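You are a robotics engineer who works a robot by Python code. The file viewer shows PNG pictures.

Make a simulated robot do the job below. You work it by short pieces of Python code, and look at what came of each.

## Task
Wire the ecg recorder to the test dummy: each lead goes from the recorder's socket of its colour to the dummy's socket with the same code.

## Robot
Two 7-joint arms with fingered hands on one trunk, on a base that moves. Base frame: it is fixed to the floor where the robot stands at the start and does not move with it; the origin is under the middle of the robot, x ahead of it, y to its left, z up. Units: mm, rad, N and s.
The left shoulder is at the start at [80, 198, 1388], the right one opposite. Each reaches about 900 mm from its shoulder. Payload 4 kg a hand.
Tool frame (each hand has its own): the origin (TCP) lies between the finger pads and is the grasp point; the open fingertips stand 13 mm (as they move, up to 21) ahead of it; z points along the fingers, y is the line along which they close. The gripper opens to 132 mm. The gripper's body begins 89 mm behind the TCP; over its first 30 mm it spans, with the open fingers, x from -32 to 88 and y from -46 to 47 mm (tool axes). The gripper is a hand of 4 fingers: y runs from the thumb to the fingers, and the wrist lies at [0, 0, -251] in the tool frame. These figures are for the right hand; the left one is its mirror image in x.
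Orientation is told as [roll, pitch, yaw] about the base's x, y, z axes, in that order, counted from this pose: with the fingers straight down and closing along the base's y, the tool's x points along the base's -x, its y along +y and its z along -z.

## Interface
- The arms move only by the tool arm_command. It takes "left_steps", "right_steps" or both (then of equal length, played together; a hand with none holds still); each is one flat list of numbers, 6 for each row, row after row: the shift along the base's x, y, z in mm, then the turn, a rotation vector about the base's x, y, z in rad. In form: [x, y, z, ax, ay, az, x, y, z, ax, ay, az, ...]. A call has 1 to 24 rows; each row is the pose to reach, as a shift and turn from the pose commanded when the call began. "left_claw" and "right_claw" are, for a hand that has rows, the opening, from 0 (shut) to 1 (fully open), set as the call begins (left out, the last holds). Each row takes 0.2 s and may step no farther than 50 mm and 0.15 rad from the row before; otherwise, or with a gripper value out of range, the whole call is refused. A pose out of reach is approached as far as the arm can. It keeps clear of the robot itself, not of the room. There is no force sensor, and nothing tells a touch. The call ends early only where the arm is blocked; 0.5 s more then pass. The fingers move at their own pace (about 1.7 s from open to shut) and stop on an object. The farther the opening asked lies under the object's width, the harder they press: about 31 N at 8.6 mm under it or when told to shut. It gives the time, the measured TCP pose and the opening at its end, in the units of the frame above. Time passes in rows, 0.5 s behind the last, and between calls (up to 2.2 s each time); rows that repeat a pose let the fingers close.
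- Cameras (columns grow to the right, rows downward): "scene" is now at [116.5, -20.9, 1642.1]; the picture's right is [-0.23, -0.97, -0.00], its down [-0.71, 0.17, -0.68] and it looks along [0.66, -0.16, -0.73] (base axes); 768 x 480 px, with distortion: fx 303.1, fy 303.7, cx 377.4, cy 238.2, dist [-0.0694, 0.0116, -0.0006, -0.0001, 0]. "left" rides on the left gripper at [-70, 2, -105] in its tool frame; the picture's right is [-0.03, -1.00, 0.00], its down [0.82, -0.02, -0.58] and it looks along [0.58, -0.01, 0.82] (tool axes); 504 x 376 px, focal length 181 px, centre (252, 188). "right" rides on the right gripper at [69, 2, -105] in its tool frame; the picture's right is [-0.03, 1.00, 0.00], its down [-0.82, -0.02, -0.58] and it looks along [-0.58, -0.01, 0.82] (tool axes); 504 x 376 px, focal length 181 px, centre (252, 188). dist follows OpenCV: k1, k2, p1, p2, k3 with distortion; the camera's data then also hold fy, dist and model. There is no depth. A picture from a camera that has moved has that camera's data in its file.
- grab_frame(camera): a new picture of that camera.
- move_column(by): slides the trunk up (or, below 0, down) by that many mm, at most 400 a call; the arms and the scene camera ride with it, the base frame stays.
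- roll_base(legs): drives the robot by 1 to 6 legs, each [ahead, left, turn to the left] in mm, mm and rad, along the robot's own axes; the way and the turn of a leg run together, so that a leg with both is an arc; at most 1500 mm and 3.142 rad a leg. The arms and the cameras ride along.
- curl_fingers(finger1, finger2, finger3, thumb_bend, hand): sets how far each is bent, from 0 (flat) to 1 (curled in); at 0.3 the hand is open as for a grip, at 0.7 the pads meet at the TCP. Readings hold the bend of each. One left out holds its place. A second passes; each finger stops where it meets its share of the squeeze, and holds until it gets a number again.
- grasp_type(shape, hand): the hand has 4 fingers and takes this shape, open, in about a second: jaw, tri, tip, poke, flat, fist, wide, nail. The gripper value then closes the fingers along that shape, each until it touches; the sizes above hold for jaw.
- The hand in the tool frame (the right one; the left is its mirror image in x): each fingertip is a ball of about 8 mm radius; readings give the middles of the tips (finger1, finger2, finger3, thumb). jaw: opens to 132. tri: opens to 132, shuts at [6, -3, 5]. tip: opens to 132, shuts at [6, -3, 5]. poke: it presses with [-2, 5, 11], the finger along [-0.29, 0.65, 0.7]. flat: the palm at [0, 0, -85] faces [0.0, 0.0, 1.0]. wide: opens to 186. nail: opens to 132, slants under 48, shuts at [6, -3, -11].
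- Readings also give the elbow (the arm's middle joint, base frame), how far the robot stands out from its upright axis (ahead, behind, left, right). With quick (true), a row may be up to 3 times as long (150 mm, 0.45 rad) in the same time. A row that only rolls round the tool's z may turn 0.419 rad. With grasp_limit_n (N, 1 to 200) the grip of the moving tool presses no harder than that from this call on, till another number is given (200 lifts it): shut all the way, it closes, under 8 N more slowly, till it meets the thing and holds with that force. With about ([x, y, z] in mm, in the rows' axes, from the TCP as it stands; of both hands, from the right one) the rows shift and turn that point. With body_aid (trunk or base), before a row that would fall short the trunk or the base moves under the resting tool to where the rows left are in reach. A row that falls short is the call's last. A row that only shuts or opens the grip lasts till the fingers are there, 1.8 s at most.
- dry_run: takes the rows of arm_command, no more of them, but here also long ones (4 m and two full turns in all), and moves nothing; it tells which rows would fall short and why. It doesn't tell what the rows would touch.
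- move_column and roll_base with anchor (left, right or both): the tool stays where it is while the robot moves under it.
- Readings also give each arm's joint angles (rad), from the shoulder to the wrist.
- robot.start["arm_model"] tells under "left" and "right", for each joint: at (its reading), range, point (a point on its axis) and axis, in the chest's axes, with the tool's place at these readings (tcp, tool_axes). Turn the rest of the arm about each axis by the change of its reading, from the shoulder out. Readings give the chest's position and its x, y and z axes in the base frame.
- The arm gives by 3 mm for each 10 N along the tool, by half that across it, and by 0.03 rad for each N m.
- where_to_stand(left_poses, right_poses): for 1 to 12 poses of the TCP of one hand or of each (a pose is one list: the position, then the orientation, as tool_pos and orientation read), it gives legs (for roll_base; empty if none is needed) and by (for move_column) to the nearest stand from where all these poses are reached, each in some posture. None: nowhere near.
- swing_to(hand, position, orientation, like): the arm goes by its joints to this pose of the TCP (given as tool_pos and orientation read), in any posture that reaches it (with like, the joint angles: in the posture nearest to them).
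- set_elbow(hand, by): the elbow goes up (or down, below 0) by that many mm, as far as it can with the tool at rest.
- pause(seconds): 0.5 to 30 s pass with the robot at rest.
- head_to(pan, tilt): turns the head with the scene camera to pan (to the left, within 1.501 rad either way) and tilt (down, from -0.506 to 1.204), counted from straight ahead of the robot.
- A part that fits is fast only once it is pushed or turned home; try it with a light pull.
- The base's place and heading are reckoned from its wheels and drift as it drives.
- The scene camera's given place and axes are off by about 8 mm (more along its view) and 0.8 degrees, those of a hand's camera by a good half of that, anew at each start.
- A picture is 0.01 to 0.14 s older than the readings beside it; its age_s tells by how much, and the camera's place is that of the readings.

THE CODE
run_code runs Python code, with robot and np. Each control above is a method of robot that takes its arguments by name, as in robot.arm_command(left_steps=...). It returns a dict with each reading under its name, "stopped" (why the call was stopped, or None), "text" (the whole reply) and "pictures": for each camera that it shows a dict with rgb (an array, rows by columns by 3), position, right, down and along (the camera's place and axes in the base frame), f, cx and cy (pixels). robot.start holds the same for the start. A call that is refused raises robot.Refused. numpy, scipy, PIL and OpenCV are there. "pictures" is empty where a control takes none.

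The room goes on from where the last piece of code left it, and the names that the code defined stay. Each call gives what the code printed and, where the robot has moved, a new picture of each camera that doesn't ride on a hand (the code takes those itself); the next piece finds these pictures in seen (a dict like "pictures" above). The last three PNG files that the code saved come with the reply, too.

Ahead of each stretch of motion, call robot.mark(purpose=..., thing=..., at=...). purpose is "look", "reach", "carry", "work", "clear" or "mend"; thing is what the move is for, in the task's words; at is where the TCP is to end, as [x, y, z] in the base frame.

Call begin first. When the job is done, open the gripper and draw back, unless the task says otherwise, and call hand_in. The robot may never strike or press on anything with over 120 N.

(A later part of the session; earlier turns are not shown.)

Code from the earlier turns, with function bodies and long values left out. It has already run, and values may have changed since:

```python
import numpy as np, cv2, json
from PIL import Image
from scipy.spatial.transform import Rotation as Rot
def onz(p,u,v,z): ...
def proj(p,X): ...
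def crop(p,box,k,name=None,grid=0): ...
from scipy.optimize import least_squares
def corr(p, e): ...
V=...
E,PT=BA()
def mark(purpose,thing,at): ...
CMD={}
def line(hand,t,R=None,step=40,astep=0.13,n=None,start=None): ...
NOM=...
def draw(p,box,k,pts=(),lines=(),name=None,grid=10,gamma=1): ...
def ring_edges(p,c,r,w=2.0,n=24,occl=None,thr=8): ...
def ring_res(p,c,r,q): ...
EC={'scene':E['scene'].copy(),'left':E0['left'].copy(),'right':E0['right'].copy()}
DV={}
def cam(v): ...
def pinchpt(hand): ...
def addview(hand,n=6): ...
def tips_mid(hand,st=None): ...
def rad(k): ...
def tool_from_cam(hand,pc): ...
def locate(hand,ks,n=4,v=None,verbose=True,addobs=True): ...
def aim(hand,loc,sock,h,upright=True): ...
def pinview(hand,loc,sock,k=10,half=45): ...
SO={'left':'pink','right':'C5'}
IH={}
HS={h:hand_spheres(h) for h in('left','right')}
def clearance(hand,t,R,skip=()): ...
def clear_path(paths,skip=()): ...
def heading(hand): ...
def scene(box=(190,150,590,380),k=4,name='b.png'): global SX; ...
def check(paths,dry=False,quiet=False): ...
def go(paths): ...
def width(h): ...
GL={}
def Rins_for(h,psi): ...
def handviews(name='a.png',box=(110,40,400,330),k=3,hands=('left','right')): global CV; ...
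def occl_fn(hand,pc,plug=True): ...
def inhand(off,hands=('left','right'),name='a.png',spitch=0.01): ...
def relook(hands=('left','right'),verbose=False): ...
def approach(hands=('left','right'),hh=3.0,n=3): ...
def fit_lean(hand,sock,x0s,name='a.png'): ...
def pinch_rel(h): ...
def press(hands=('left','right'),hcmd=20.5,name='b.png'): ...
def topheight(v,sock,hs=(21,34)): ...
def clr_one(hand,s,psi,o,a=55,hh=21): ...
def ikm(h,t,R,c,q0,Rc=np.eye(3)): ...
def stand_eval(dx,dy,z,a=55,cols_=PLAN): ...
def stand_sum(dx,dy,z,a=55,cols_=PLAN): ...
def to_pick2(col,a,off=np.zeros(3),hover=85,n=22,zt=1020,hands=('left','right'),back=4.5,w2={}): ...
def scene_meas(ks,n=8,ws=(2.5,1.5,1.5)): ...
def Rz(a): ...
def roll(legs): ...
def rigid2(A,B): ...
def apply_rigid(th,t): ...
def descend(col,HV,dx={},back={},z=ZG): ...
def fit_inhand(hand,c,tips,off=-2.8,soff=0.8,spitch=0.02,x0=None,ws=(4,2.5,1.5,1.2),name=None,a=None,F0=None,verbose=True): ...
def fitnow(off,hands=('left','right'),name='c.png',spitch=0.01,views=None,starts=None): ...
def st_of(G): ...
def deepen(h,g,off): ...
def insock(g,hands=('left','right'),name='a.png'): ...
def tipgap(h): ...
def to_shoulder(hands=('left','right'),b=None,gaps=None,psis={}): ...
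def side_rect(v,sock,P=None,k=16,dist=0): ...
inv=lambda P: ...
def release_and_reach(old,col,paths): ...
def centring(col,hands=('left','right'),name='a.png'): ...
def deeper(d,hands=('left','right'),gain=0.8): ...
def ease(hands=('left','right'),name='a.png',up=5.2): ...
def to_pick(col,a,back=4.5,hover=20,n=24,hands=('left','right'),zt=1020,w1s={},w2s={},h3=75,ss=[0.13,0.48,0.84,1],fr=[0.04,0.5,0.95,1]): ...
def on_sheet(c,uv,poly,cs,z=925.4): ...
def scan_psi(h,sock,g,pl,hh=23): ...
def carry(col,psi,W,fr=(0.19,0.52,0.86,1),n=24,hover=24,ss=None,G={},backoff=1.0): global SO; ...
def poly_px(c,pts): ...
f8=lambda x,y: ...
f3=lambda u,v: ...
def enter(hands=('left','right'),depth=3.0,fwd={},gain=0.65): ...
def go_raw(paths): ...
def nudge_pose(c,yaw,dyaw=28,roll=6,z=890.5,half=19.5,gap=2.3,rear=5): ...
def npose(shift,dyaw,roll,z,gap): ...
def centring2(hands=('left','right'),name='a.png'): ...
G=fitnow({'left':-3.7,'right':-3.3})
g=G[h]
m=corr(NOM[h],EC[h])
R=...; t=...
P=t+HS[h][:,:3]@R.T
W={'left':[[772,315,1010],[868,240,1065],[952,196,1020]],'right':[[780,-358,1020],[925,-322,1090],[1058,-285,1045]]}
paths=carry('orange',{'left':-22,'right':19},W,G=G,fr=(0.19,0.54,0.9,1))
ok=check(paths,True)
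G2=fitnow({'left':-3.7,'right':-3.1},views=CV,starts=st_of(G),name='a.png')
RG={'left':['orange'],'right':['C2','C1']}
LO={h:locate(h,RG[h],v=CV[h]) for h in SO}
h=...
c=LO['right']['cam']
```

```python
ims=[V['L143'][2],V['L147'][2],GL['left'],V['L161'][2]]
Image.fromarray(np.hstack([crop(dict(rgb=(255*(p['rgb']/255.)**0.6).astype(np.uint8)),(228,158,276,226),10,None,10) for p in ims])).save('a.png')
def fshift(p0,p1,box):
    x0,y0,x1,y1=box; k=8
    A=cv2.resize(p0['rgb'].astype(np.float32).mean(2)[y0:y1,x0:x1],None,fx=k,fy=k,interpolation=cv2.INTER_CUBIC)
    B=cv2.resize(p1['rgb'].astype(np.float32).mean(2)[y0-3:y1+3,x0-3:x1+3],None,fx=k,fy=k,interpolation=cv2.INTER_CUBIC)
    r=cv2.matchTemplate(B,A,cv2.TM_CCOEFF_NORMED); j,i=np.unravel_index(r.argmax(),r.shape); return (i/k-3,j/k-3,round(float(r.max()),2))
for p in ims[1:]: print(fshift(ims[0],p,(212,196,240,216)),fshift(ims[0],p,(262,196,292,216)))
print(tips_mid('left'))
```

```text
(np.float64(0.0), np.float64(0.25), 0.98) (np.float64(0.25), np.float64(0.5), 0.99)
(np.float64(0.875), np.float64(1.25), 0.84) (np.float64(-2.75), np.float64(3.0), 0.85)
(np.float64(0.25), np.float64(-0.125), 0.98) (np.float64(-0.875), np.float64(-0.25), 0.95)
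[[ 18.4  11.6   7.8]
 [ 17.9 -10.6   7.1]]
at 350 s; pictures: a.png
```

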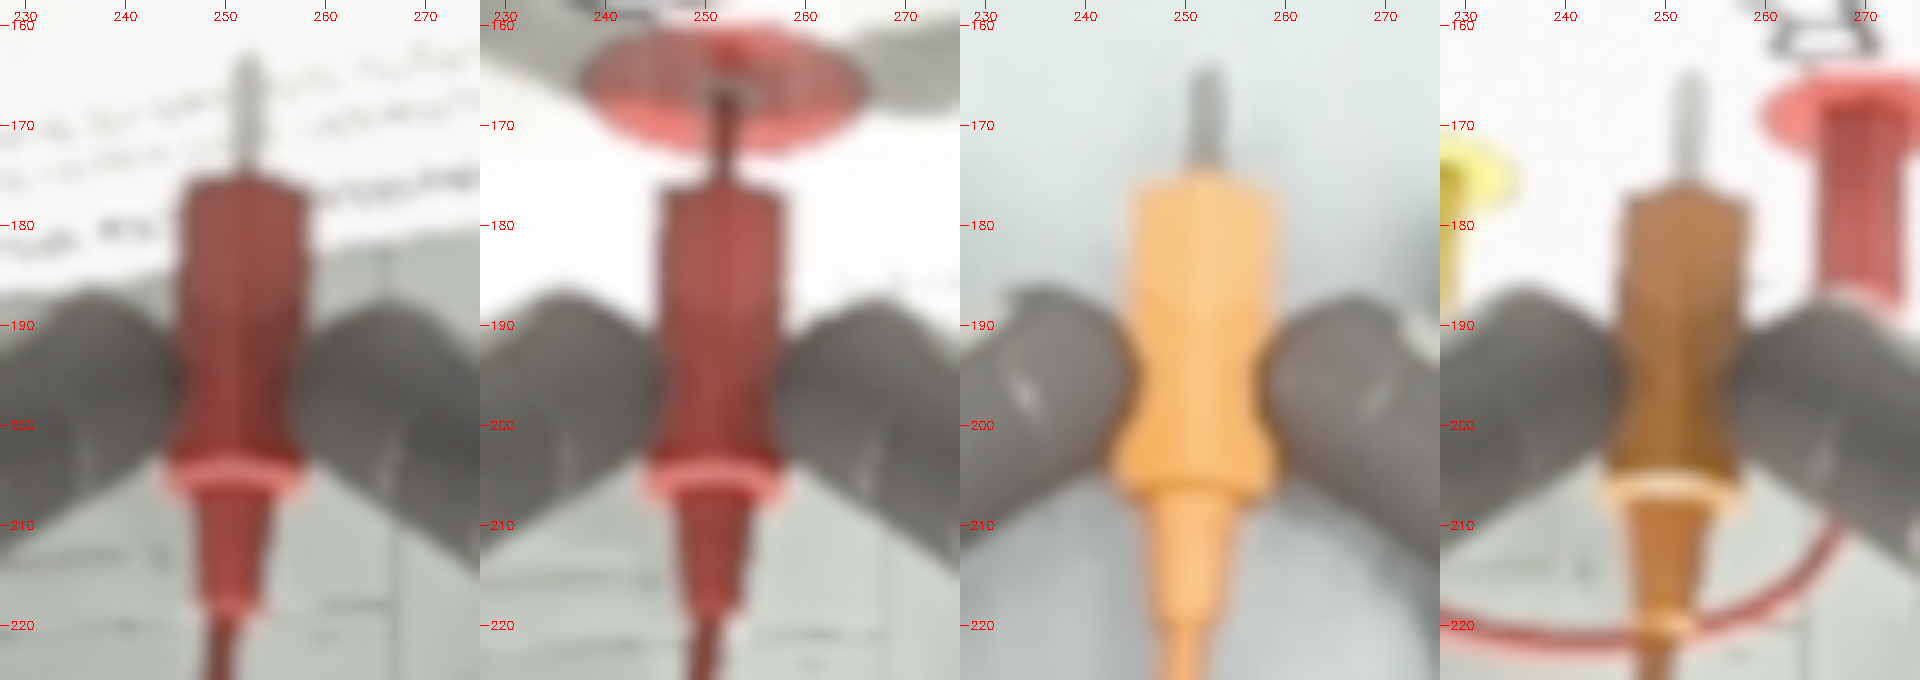

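```python
IH['left']=deepen('left',G2['left'],-4.45); IH['right']=deepen('right',G['right'],-3.75)
approach()
c=LO['right']['cam']
Image.fromarray(draw(c,(215,135,325,225),14,[(q,(255,0,0)) for q in LO['right']['Q'].values()]+[(proj(c,PT['s_C2']),(0,255,0)),(proj(c,PT['s_C1']),(0,255,0))],[],gamma=0.8)).save('b.png')
print([round(width(h),1) for h in CMD])
```

```text
left orange tip: fwd 0.40 left -0.35 up 26.21  tilt fwd -0.3 left 1.2 deg
right C2 tip: fwd 0.45 left 1.76 up 23.19  tilt fwd -0.1 left -0.1 deg
L163 dv [-0.68  0.76  0.1 ] n {'orange': 33} {'orange': [0.01, 0.0]} t-cmd [ 1.08 -2.19  1.17]
R164 dv [0. 0. 0.] n {} {} t-cmd [-0.14  1.   -1.23]
left orange tip: fwd 1.10 left -0.99 up 1.97  tilt fwd -0.0 left 0.3 deg
right C2 tip: fwd -0.36 left -0.72 up 2.23  tilt fwd 0.0 left -0.0 deg
[22.2, 25.2]
at 351 s; pictures: scene, a.png, b.png
```

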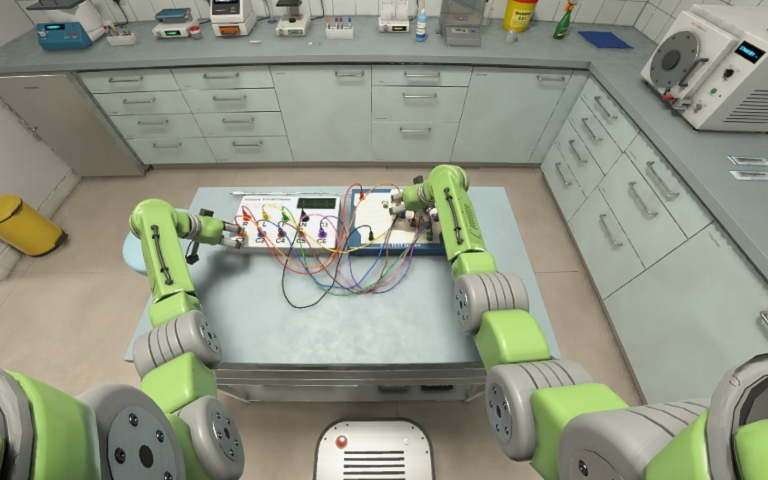

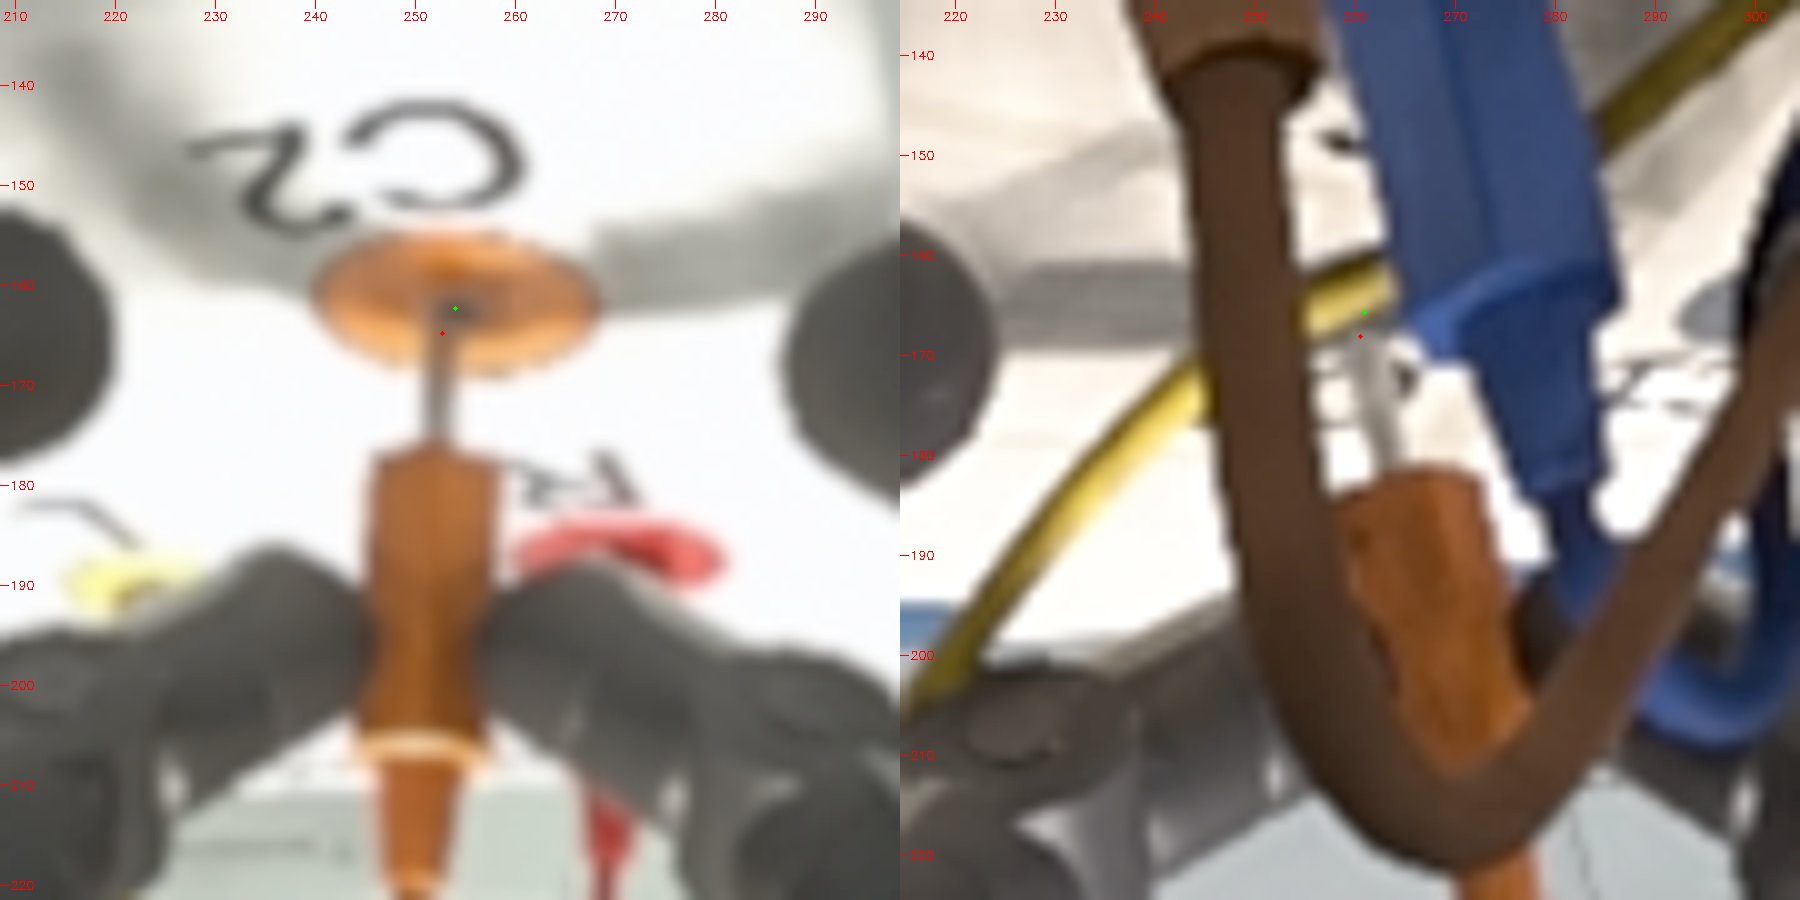

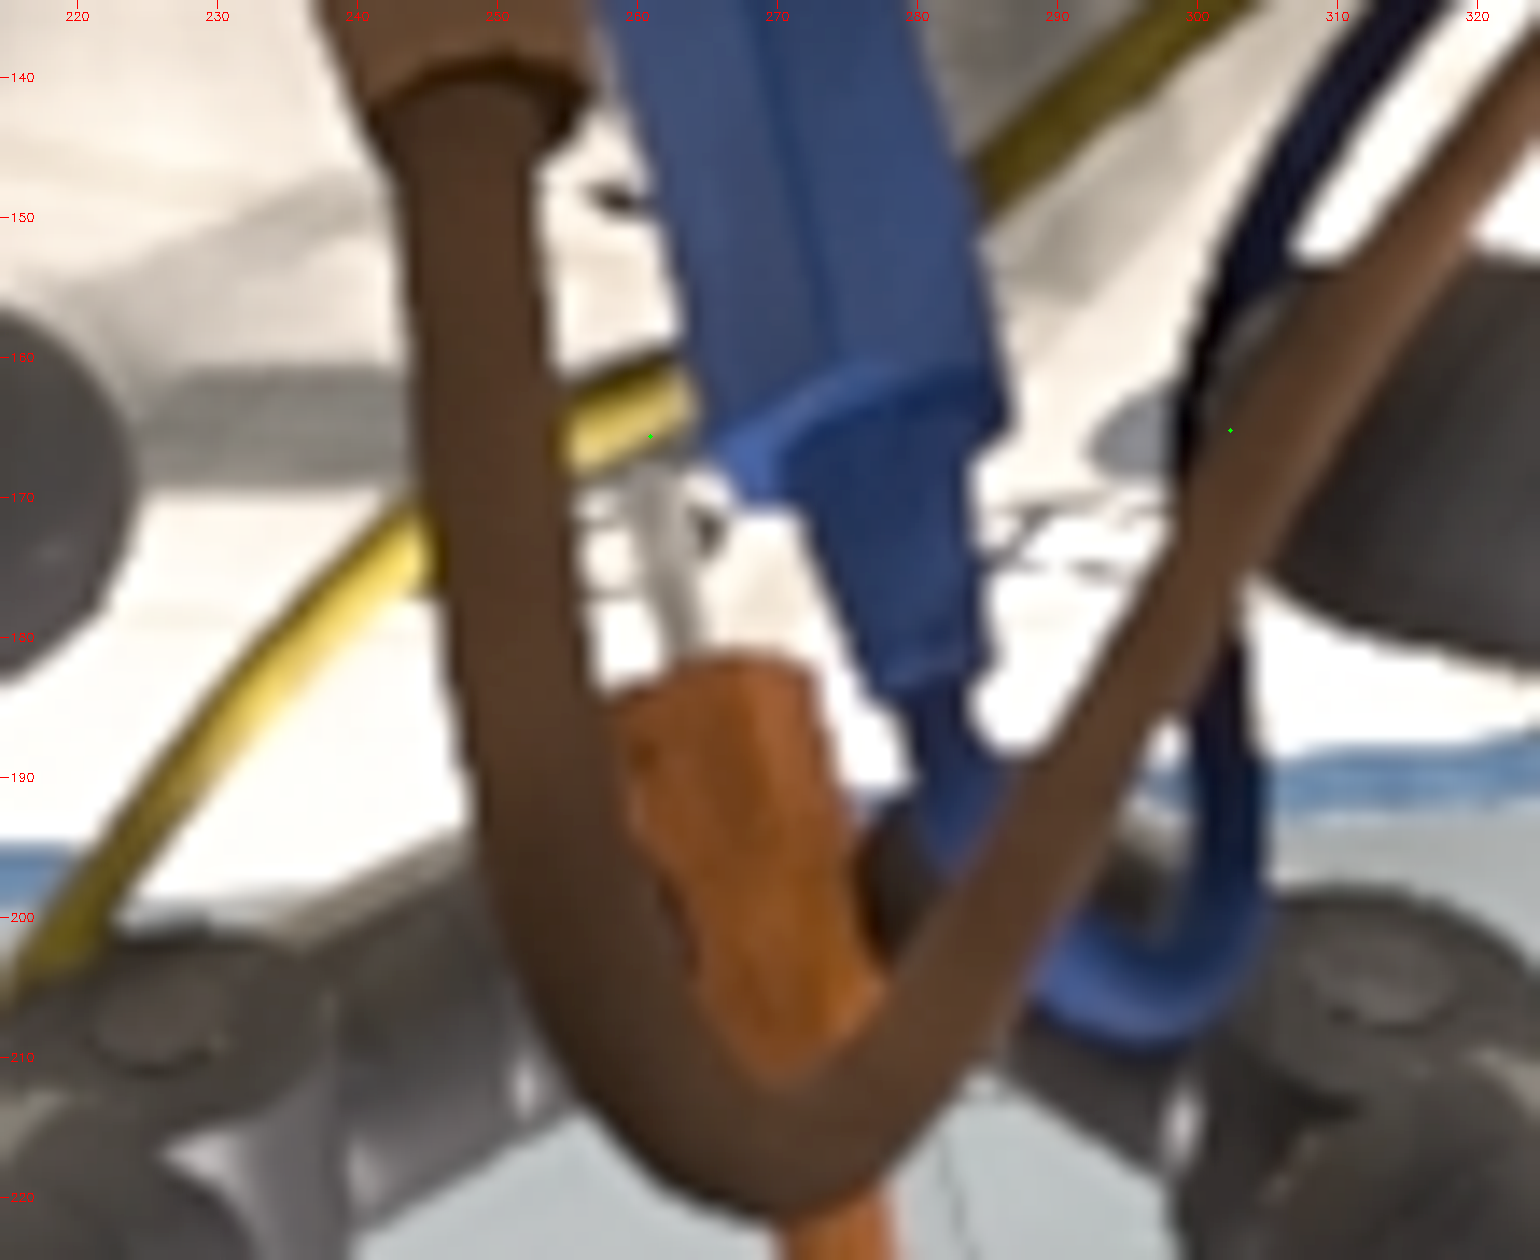

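```python
c0=cam('R162'); c1=cam('R164')
Image.fromarray(np.hstack([crop(dict(rgb=(255*(c['rgb']/255.)**0.8).astype(np.uint8)),(130,0,380,230),4,None,20)[:,:990] for c in (c0,c1)])).save('a.png')
def prect(c,x0,x1,y0,y1,k=6,z=925.44):
    xs=np.arange(x1,x0,-1/k); ys=np.arange(y1,y0,-1/k); X=np.stack(np.broadcast_arrays(xs[:,None],ys[None],z),-1)
    uv=proj(c,X.reshape(-1,3)).astype(np.float32).reshape(X.shape[:2]+(2,)); a=cv2.remap(c['rgb'],uv[...,0],uv[...,1],cv2.INTER_CUBIC).copy()
    for x in range(int(np.ceil(x0/20)*20),int(x1),20): cv2.putText(a,str(x),(2,int((x1-x)*k)),0,0.4,(255,0,0),1); cv2.line(a,(0,int((x1-x)*k)),(25,int((x1-x)*k)),(255,0,0),1)
    for y in range(int(np.ceil(y0/20)*20),int(y1),20): cv2.putText(a,str(y),(int((y1-y)*k),24),0,0.4,(255,0,0),1); cv2.line(a,(int((y1-y)*k),0),(int((y1-y)*k),12),(255,0,0),1)
    return a
Image.fromarray(np.hstack([prect(c,960,1150,-380,-180,k=4.8) for c in (c0,c1)])).save('b.png')
```

```text
at 351 s; pictures: a.png, b.png
```

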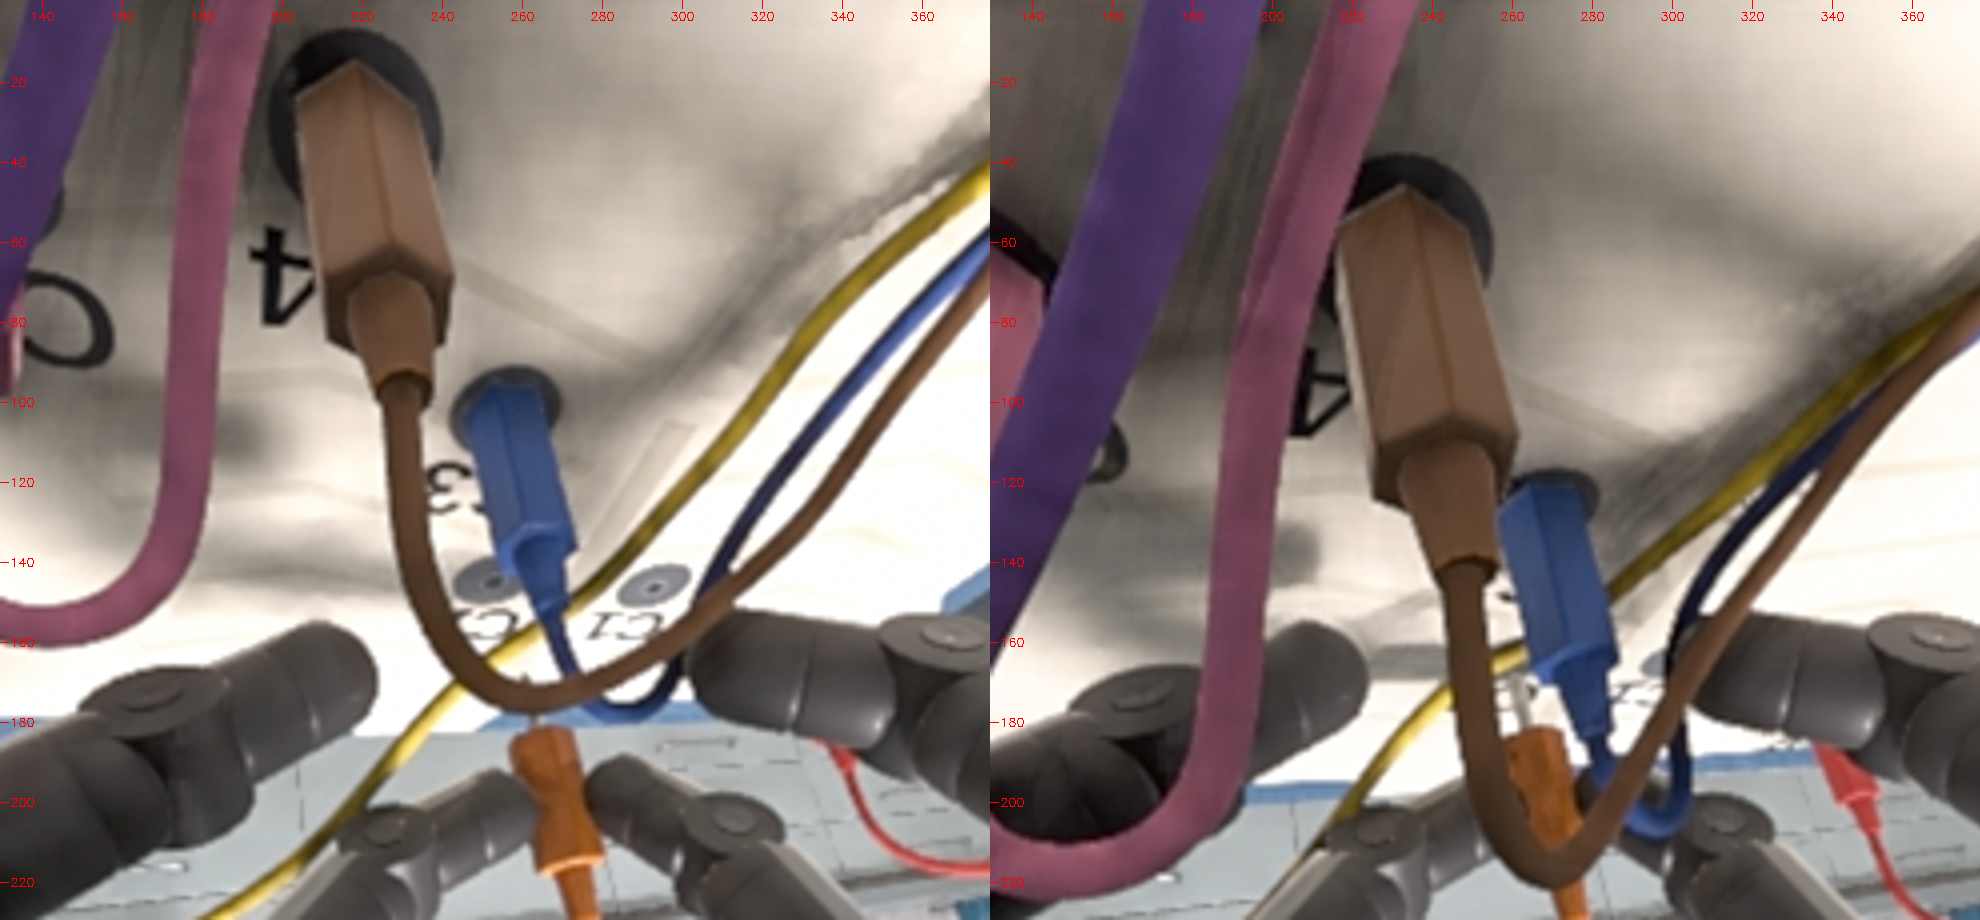

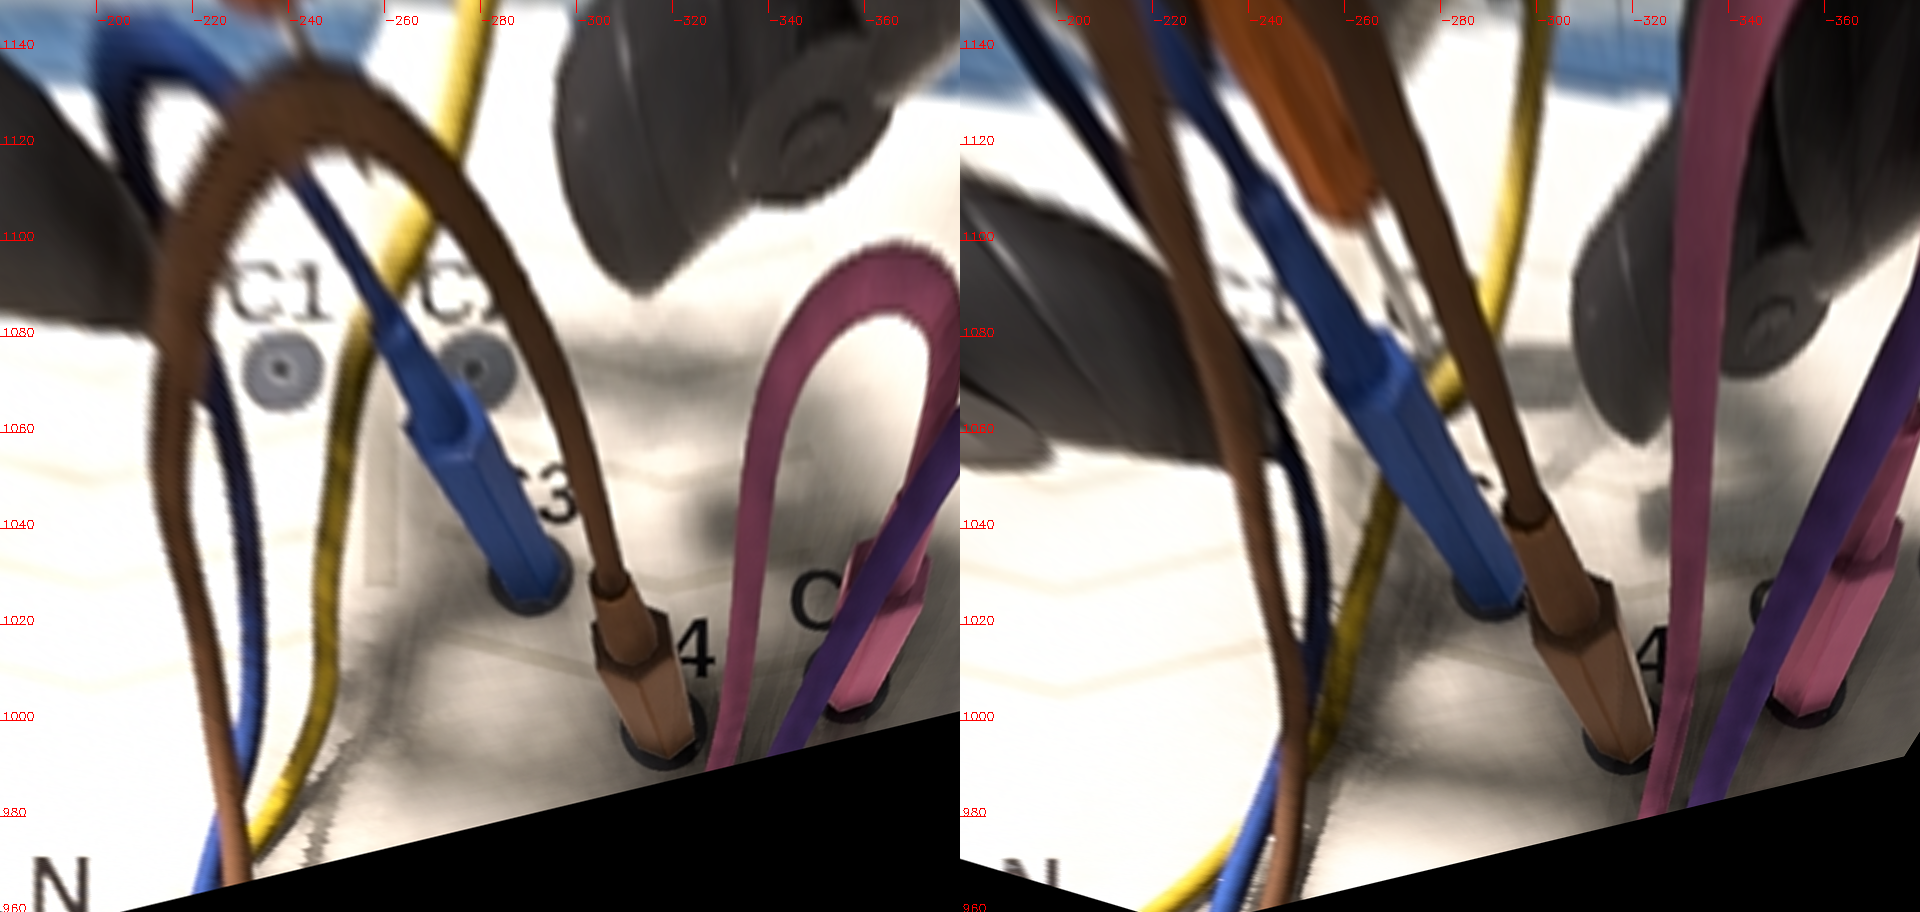

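```python
def sect_edges(pc,k,sect,w,n=72):
    S_=PT['s_'+k]
    def oc(P):
        X=np.array([onz(pc,u,v,S_[2]) for u,v in P]); th=np.degrees(np.arctan2(X[:,1]-S_[1],X[:,0]-S_[0]))%360
        ok=((th-sect[0])%360)<=((sect[1]-sect[0])%360 or 360)
        return ~ok|(P[:,0]<2)|(P[:,1]<2)
    return ring_edges(pc,S_,rad(k),w,n,oc)
def multi_fit(SE,hand='right',fixed=('C2',),sig=0.3,ws=(3,2,1.3),verbose=True):
    vs=list(SE); ks=sorted({k for v in vs for k in SE[v]}); nv=len(vs)
    x=np.r_[np.ravel([DV.get(v,np.zeros(7))[:6] for v in vs]),np.zeros(3*len(ks))]
    for w in ws:
        Q={(i,k):sect_edges(corr(V[v][2],EC[hand]+np.r_[x[6*i:6*i+6],0]),k,s,w) for i,v in enumerate(vs) for k,s in SE[v].items()}
        Q={a:q for a,q in Q.items() if len(q)>=4}
        def f(x):
            cs=[corr(V[v][2],EC[hand]+np.r_[x[6*i:6*i+6],0]) for i,v in enumerate(vs)]; o=x[6*nv:].reshape(-1,3)
            return np.concatenate([ring_res(cs[i],PT['s_'+k]+np.r_[o[ks.index(k),:2],0],rad(k)+o[ks.index(k),2],q)/0.45 for (i,k),q in Q.items()]+[x[:6*nv]/np.tile([.8,.8,.8,.001,.001,.001],nv),np.ravel(o/np.array([[0.05 if k in fixed else sig]*2+[0.12] for k in ks]))])
        s=least_squares(f,x,loss='cauchy' if w<2 else 'soft_l1',x_scale='jac'); x=s.x
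    C=np.linalg.inv(s.jac.T@s.jac); out={}
    for i,v in enumerate(vs):
        DV[v]=np.r_[x[6*i:6*i+6],0]; pc=cam(v); t,R=tool_from_cam(hand,pc); out[v]=dict(v=v,t=t,R=R,cam=pc,Q={k:q for (j,k),q in Q.items() if j==i})
        if verbose: print(v,'dv',DV[v][:3],DV[v][3:6]*1e3,'sd',np.sqrt(np.diag(C))[6*i:6*i+3],{k:len(q) for k,q in out[v]['Q'].items()})
    if verbose: print(dict(zip(ks,x[6*nv:].reshape(-1,3).round(2).tolist())),'med res %.2f'%(np.median(np.abs(s.fun))*.45))
    return out
SE={'R162':{'C1':(0,360),'C2':(195,345),'C3':(115,310),'C4':(115,300)},'R164':{'C3':(110,205),'C4':(115,212),'C5':(135,285),'C1':(245,325)}}
MF=multi_fit(SE)
for v in MF: aim('right',MF[v],'C2',3)
print(MF['R164']['t']-CMD['right'][0])
Image.fromarray(np.hstack([draw(MF[v]['cam'],(110,0,320,190),4.6 if 0 else 4,[(q,(255,0,0)) for q in MF[v]['Q'].values()]+[(proj(MF[v]['cam'],PT['s_C2']),(0,255,0))],[],gamma=0.6) for v in MF])).save('a.png')
```

```text
R162 dv [ 0.13  1.21 -0.79] [-0.35  0.11  0.07] sd [0.18 0.25 0.43] {'C1': 72, 'C2': 30, 'C3': 38, 'C4': 36}
R164 dv [ 0.    1.08 -0.6 ] [-0.03  0.2  -0.01] sd [0.18 0.2  0.42] {'C3': 19, 'C4': 19, 'C5': 30, 'C1': 15}
{'C1': [0.09, -0.18, -0.19], 'C2': [-0.0, -0.0, 0.01], 'C3': [-0.06, 0.12, 0.08], 'C4': [0.14, 0.06, 0.11], 'C5': [-0.0, 0.18, 0.03]} med res 0.08
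right C2 tip: fwd -0.07 left 1.80 up 23.48  tilt fwd -0.1 left -0.1 deg
right C2 tip: fwd -0.57 left -0.86 up 3.44  tilt fwd 0.0 left -0.0 deg
[-0.23  0.76 -0.02]
at 351 s; pictures: a.png
```

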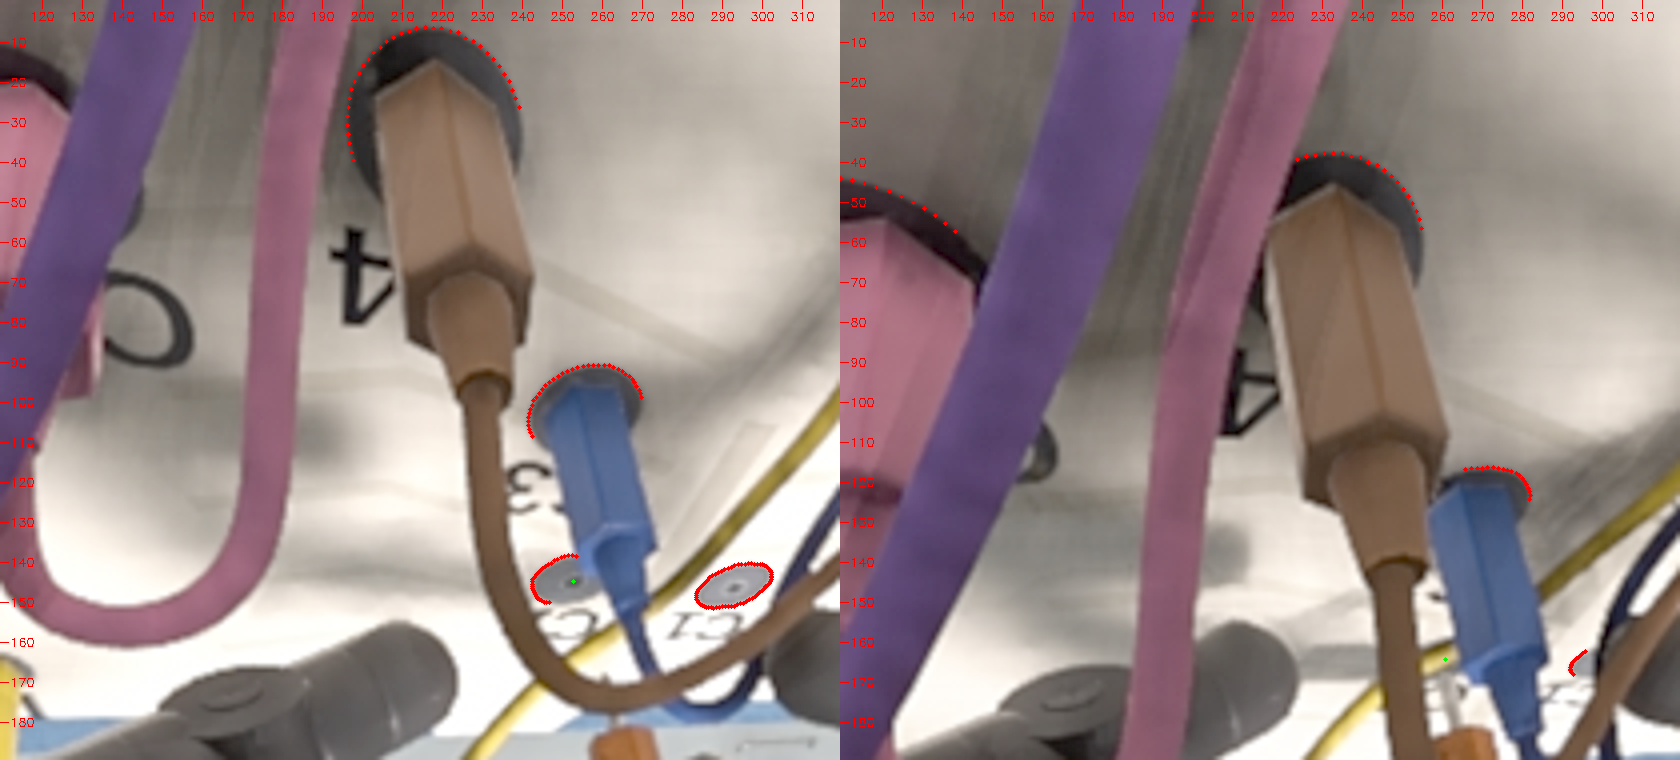

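```python
LO['right']=MF['R164']
SEL={'L161':{'orange':(0,360),'red':(100,260),'yellow':(110,250)},'L163':{'orange':(20,300),'red':(120,215)}}
ML=multi_fit(SEL,'left',fixed=('orange',))
for v in ML: aim('left',ML[v],'orange',3)
print(ML['L163']['t']-CMD['left'][0])
Image.fromarray(np.hstack([draw(ML[v]['cam'],(200,125,300,205),9,[(q,(0,0,255)) for q in ML[v]['Q'].values()]+[(proj(ML[v]['cam'],PT['s_orange']),(0,255,0))],[],gamma=0.8) for v in ML])).save('a.png')
```

```text
L161 dv [-0.24 -0.12  0.08] [-0.06 -0.01 -0.13] sd [0.2  0.26 0.66] {'orange': 72, 'red': 33, 'yellow': 7}
L163 dv [-0.68  0.76 -0.  ] [-0.01 -0.09 -0.07] sd [0.19 0.21 0.66] {'orange': 57, 'red': 19}
{'orange': [-0.0, 0.01, 0.04], 'red': [0.88, -0.38, -0.01], 'yellow': [-0.08, 1.58, 0.02]} med res 0.10
left orange tip: fwd 0.39 left -0.36 up 26.25  tilt fwd -0.3 left 1.2 deg
left orange tip: fwd 1.00 left -0.99 up 1.99  tilt fwd -0.0 left 0.2 deg
[ 1.   -2.16  1.19]
at 351 s; pictures: a.png
```

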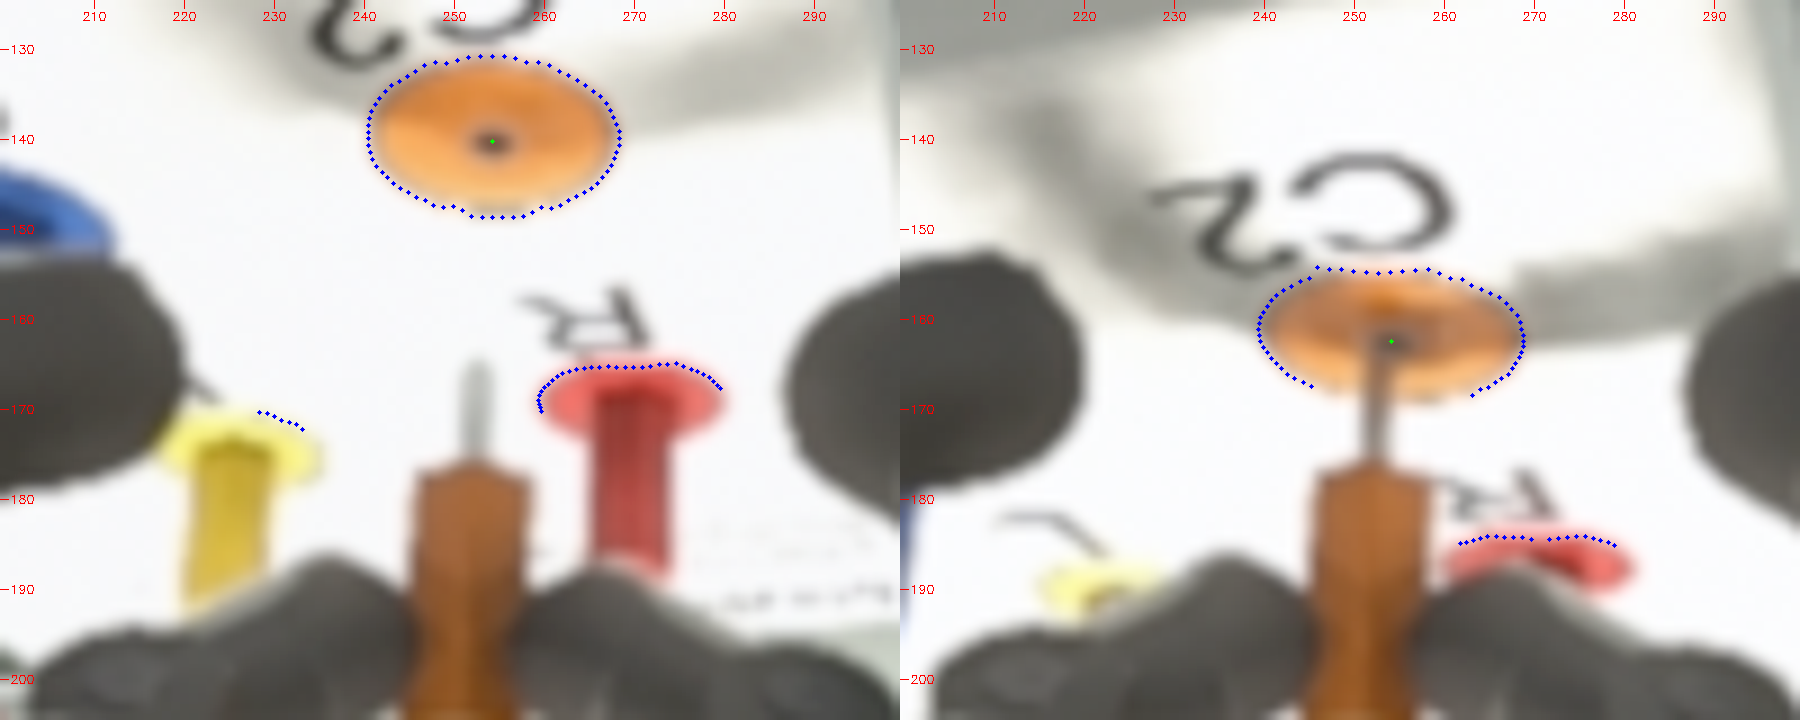

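```python
LO['left']=ML['L163']
SEC2={'C3':(110,205),'C4':(115,212),'C5':(135,285),'C1':(245,325)}
def relookR(sect=None,name='b.png'):
    v=addview('right',4); S2={'R162':SE['R162'],v:sect or SEC2}; M=multi_fit(S2); LO['right']=M[v]
    c=M[v]['cam']; Image.fromarray(np.hstack([draw(c,(110,0,320,225),4,[(q,(255,0,0)) for q in M[v]['Q'].values()]+[(proj(c,PT['s_C2']),(0,255,0))],[],gamma=0.6),crop(dict(rgb=(255*(c['rgb']/255.)**0.7).astype(np.uint8)),(230,150,305,225),12,None,10)])).save(name)
paths={}
for h,gain,depth in (('left',0.75,4.6),('right',0.85,4.2)):
    t,R=aim(h,LO[h],SO[h],1.5,upright=False); t[:2]=CMD[h][0][:2]+gain*(t-CMD[h][0])[:2]; a_=line(h,t,R,n=1); paths[h]=a_+line(h,t+[0,0,-1.5-depth],R,n=4,start=a_[-1])
mark('work','plugs of the orange lead',paths['left'][-1][0]); go(paths); relook(('left',)); relookR()
for h in SO: aim(h,LO[h],SO[h],3.0); print('   lag',LO[h]['t']-CMD[h][0],'width %.1f'%width(h),tips_mid(h).tolist())
Image.fromarray(np.hstack([pinview(h,LO[h],SO[h]) for h in SO])).save('a.png')
```

```text
left orange tip: fwd 1.00 left -0.99 up 1.99  tilt fwd -0.0 left 0.2 deg
right C2 tip: fwd -0.57 left -0.86 up 3.44  tilt fwd 0.0 left -0.0 deg
R162 dv [ 0.14  1.2  -0.83] [-0.44  0.31  0.05] sd [0.19 0.26 0.38] {'C1': 72, 'C2': 30, 'C3': 38, 'C4': 36}
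R166 dv [0.11 0.78 0.27] [-0.07 -0.08  0.19] sd [0.17 0.17 0.34] {'C3': 19, 'C4': 20, 'C5': 30, 'C1': 16}
{'C1': [0.07, -0.11, -0.21], 'C2': [-0.0, -0.0, -0.01], 'C3': [-0.12, 0.13, 0.06], 'C4': [0.1, 0.06, 0.11], 'C5': [0.09, -0.04, 0.06]} med res 0.08
left orange tip: fwd -0.71 left 0.17 up -3.01  tilt fwd 0.2 left 0.2 deg
   lag [ 0.17 -1.39  2.68] width 22.2 [[18.4, 11.6, 7.8], [17.9, -10.6, 7.1]]
right C2 tip: fwd 0.22 left 0.08 up -2.65  tilt fwd 0.1 left -0.0 deg
   lag [-0.09  1.07  1.52] width 25.2 [[-18.4, 18.2, 7.8], [-17.8, -6.7, 3.8]]
at 353 s; pictures: scene, b.png, a.png
```

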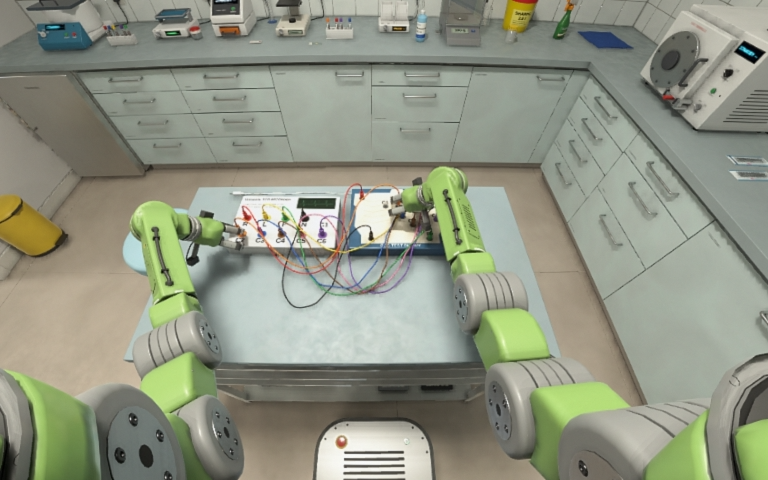

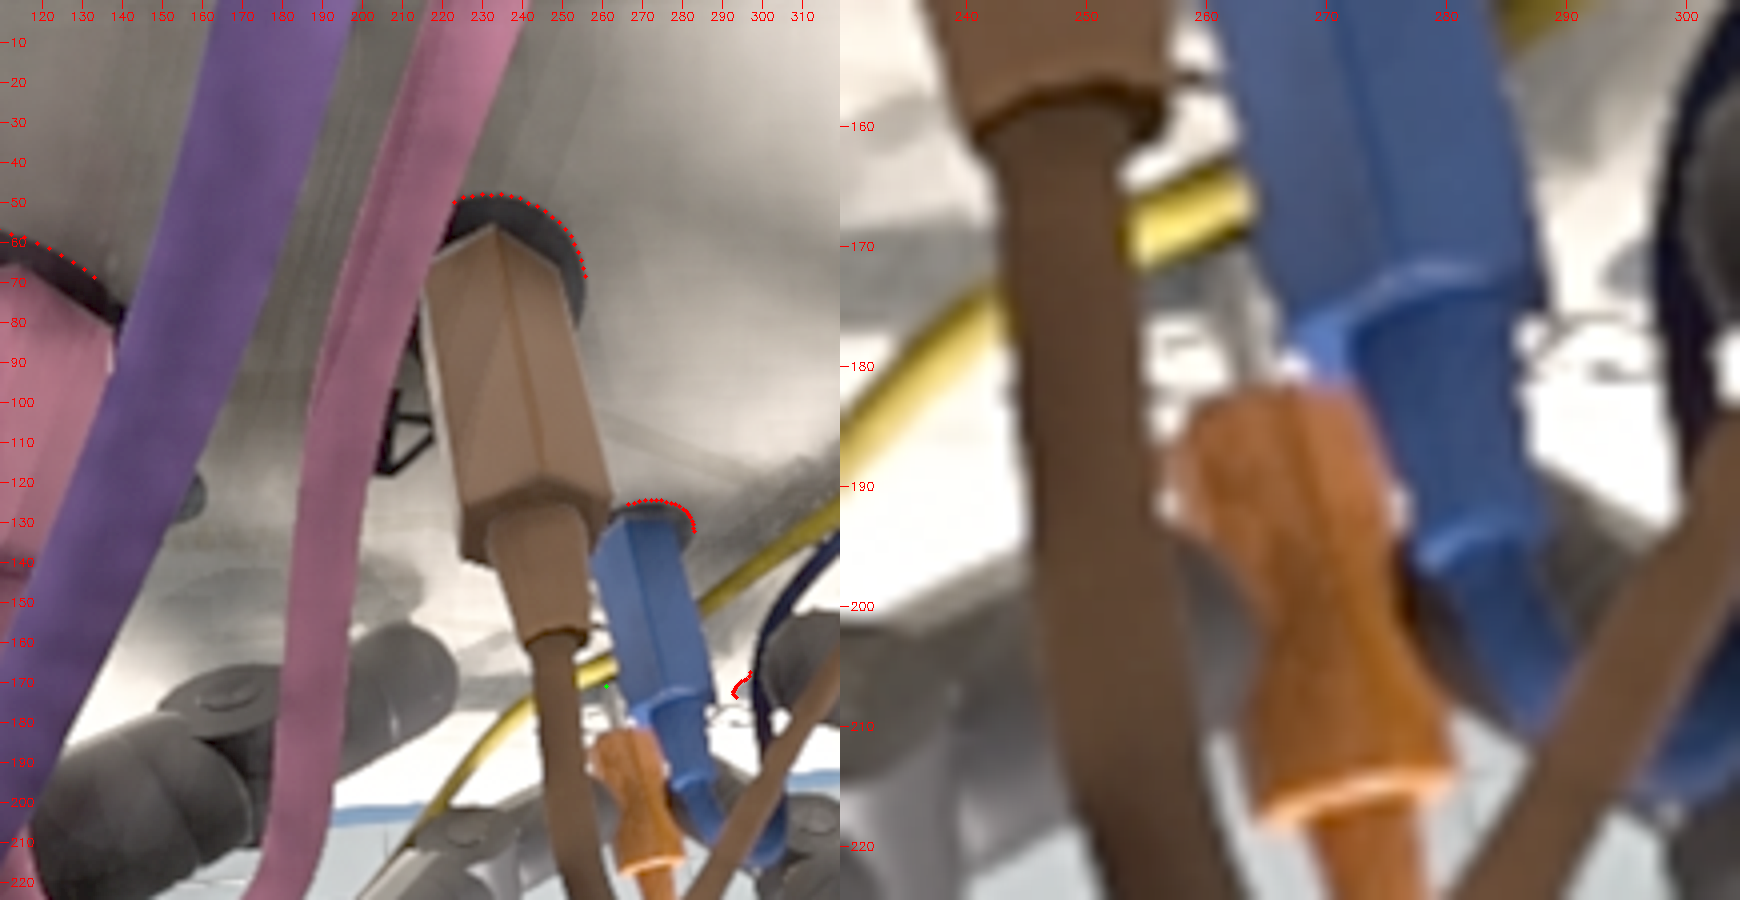

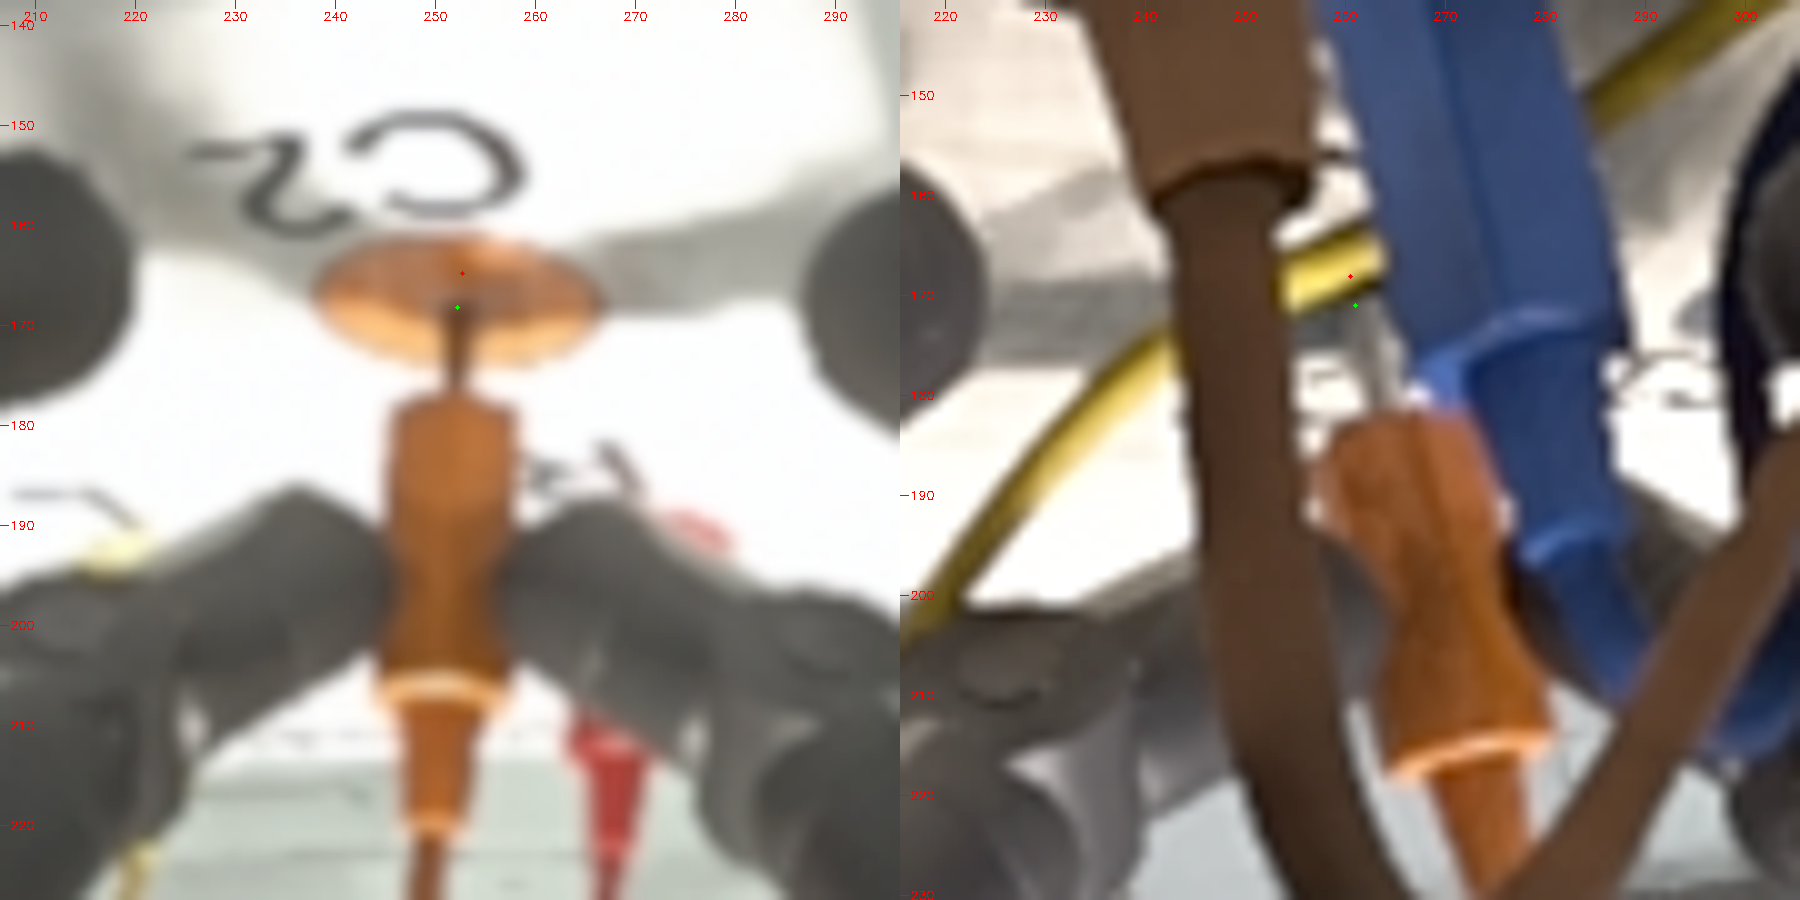

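```python
paths={}
for h,dd,f_,l_ in (('left',3.8,0.6,-0.1),('right',3.2,-0.1,-0.3)):
    fw=heading(h); c_=fw*f_+np.cross([0,0,1.],fw)*l_; a_=line(h,CMD[h][0]+c_+[0,0,-1],n=1); paths[h]=a_+line(h,CMD[h][0]+c_+[0,0,-dd],n=2,start=a_[-1])
go(paths); relook(('left',)); relookR({'C3':(110,195),'C4':(115,205),'C5':(135,285),'C1':(250,325)})
for h in SO: aim(h,LO[h],SO[h],3.0); print('   lag',LO[h]['t']-CMD[h][0],'width %.1f'%width(h),tips_mid(h).tolist(),'gap',tipgap(h))
Image.fromarray(np.hstack([side_rect(v,s,k=16) for v,s in ((LO['left']['v'],'orange'),('R166','C2'),(LO['right']['v'],'C2'))])).save('a.png')
```

```text
R162 dv [ 0.09  1.23 -0.87] [-0.41  0.35  0.07] sd [0.19 0.25 0.39] {'C1': 72, 'C2': 30, 'C3': 38, 'C4': 36}
R168 dv [ 0.3   0.16 -0.05] [ 0.21 -0.   -0.02] sd [0.17 0.18 0.36] {'C3': 18, 'C4': 18, 'C5': 30, 'C1': 14}
{'C1': [0.11, -0.11, -0.2], 'C2': [-0.0, -0.0, 0.01], 'C3': [-0.1, 0.08, 0.05], 'C4': [0.12, 0.02, 0.11], 'C5': [-0.04, 0.16, 0.03]} med res 0.08
left orange tip: fwd -0.62 left 0.09 up -6.72  tilt fwd 0.1 left 0.2 deg
   lag [-0.23 -1.11  2.8 ] width 22.2 [[18.4, 11.6, 7.8], [17.9, -10.6, 7.1]] gap 7.280908530375086
right C2 tip: fwd -0.65 left 0.34 up -4.73  tilt fwd 0.3 left -0.1 deg
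   lag [-1.15  1.09  2.53] width 23.2 [[-18.4, 18.2, 7.8], [-18.1, -4.8, 4.5]] gap 9.267211266055142
at 354 s; pictures: scene, b.png, a.png
```

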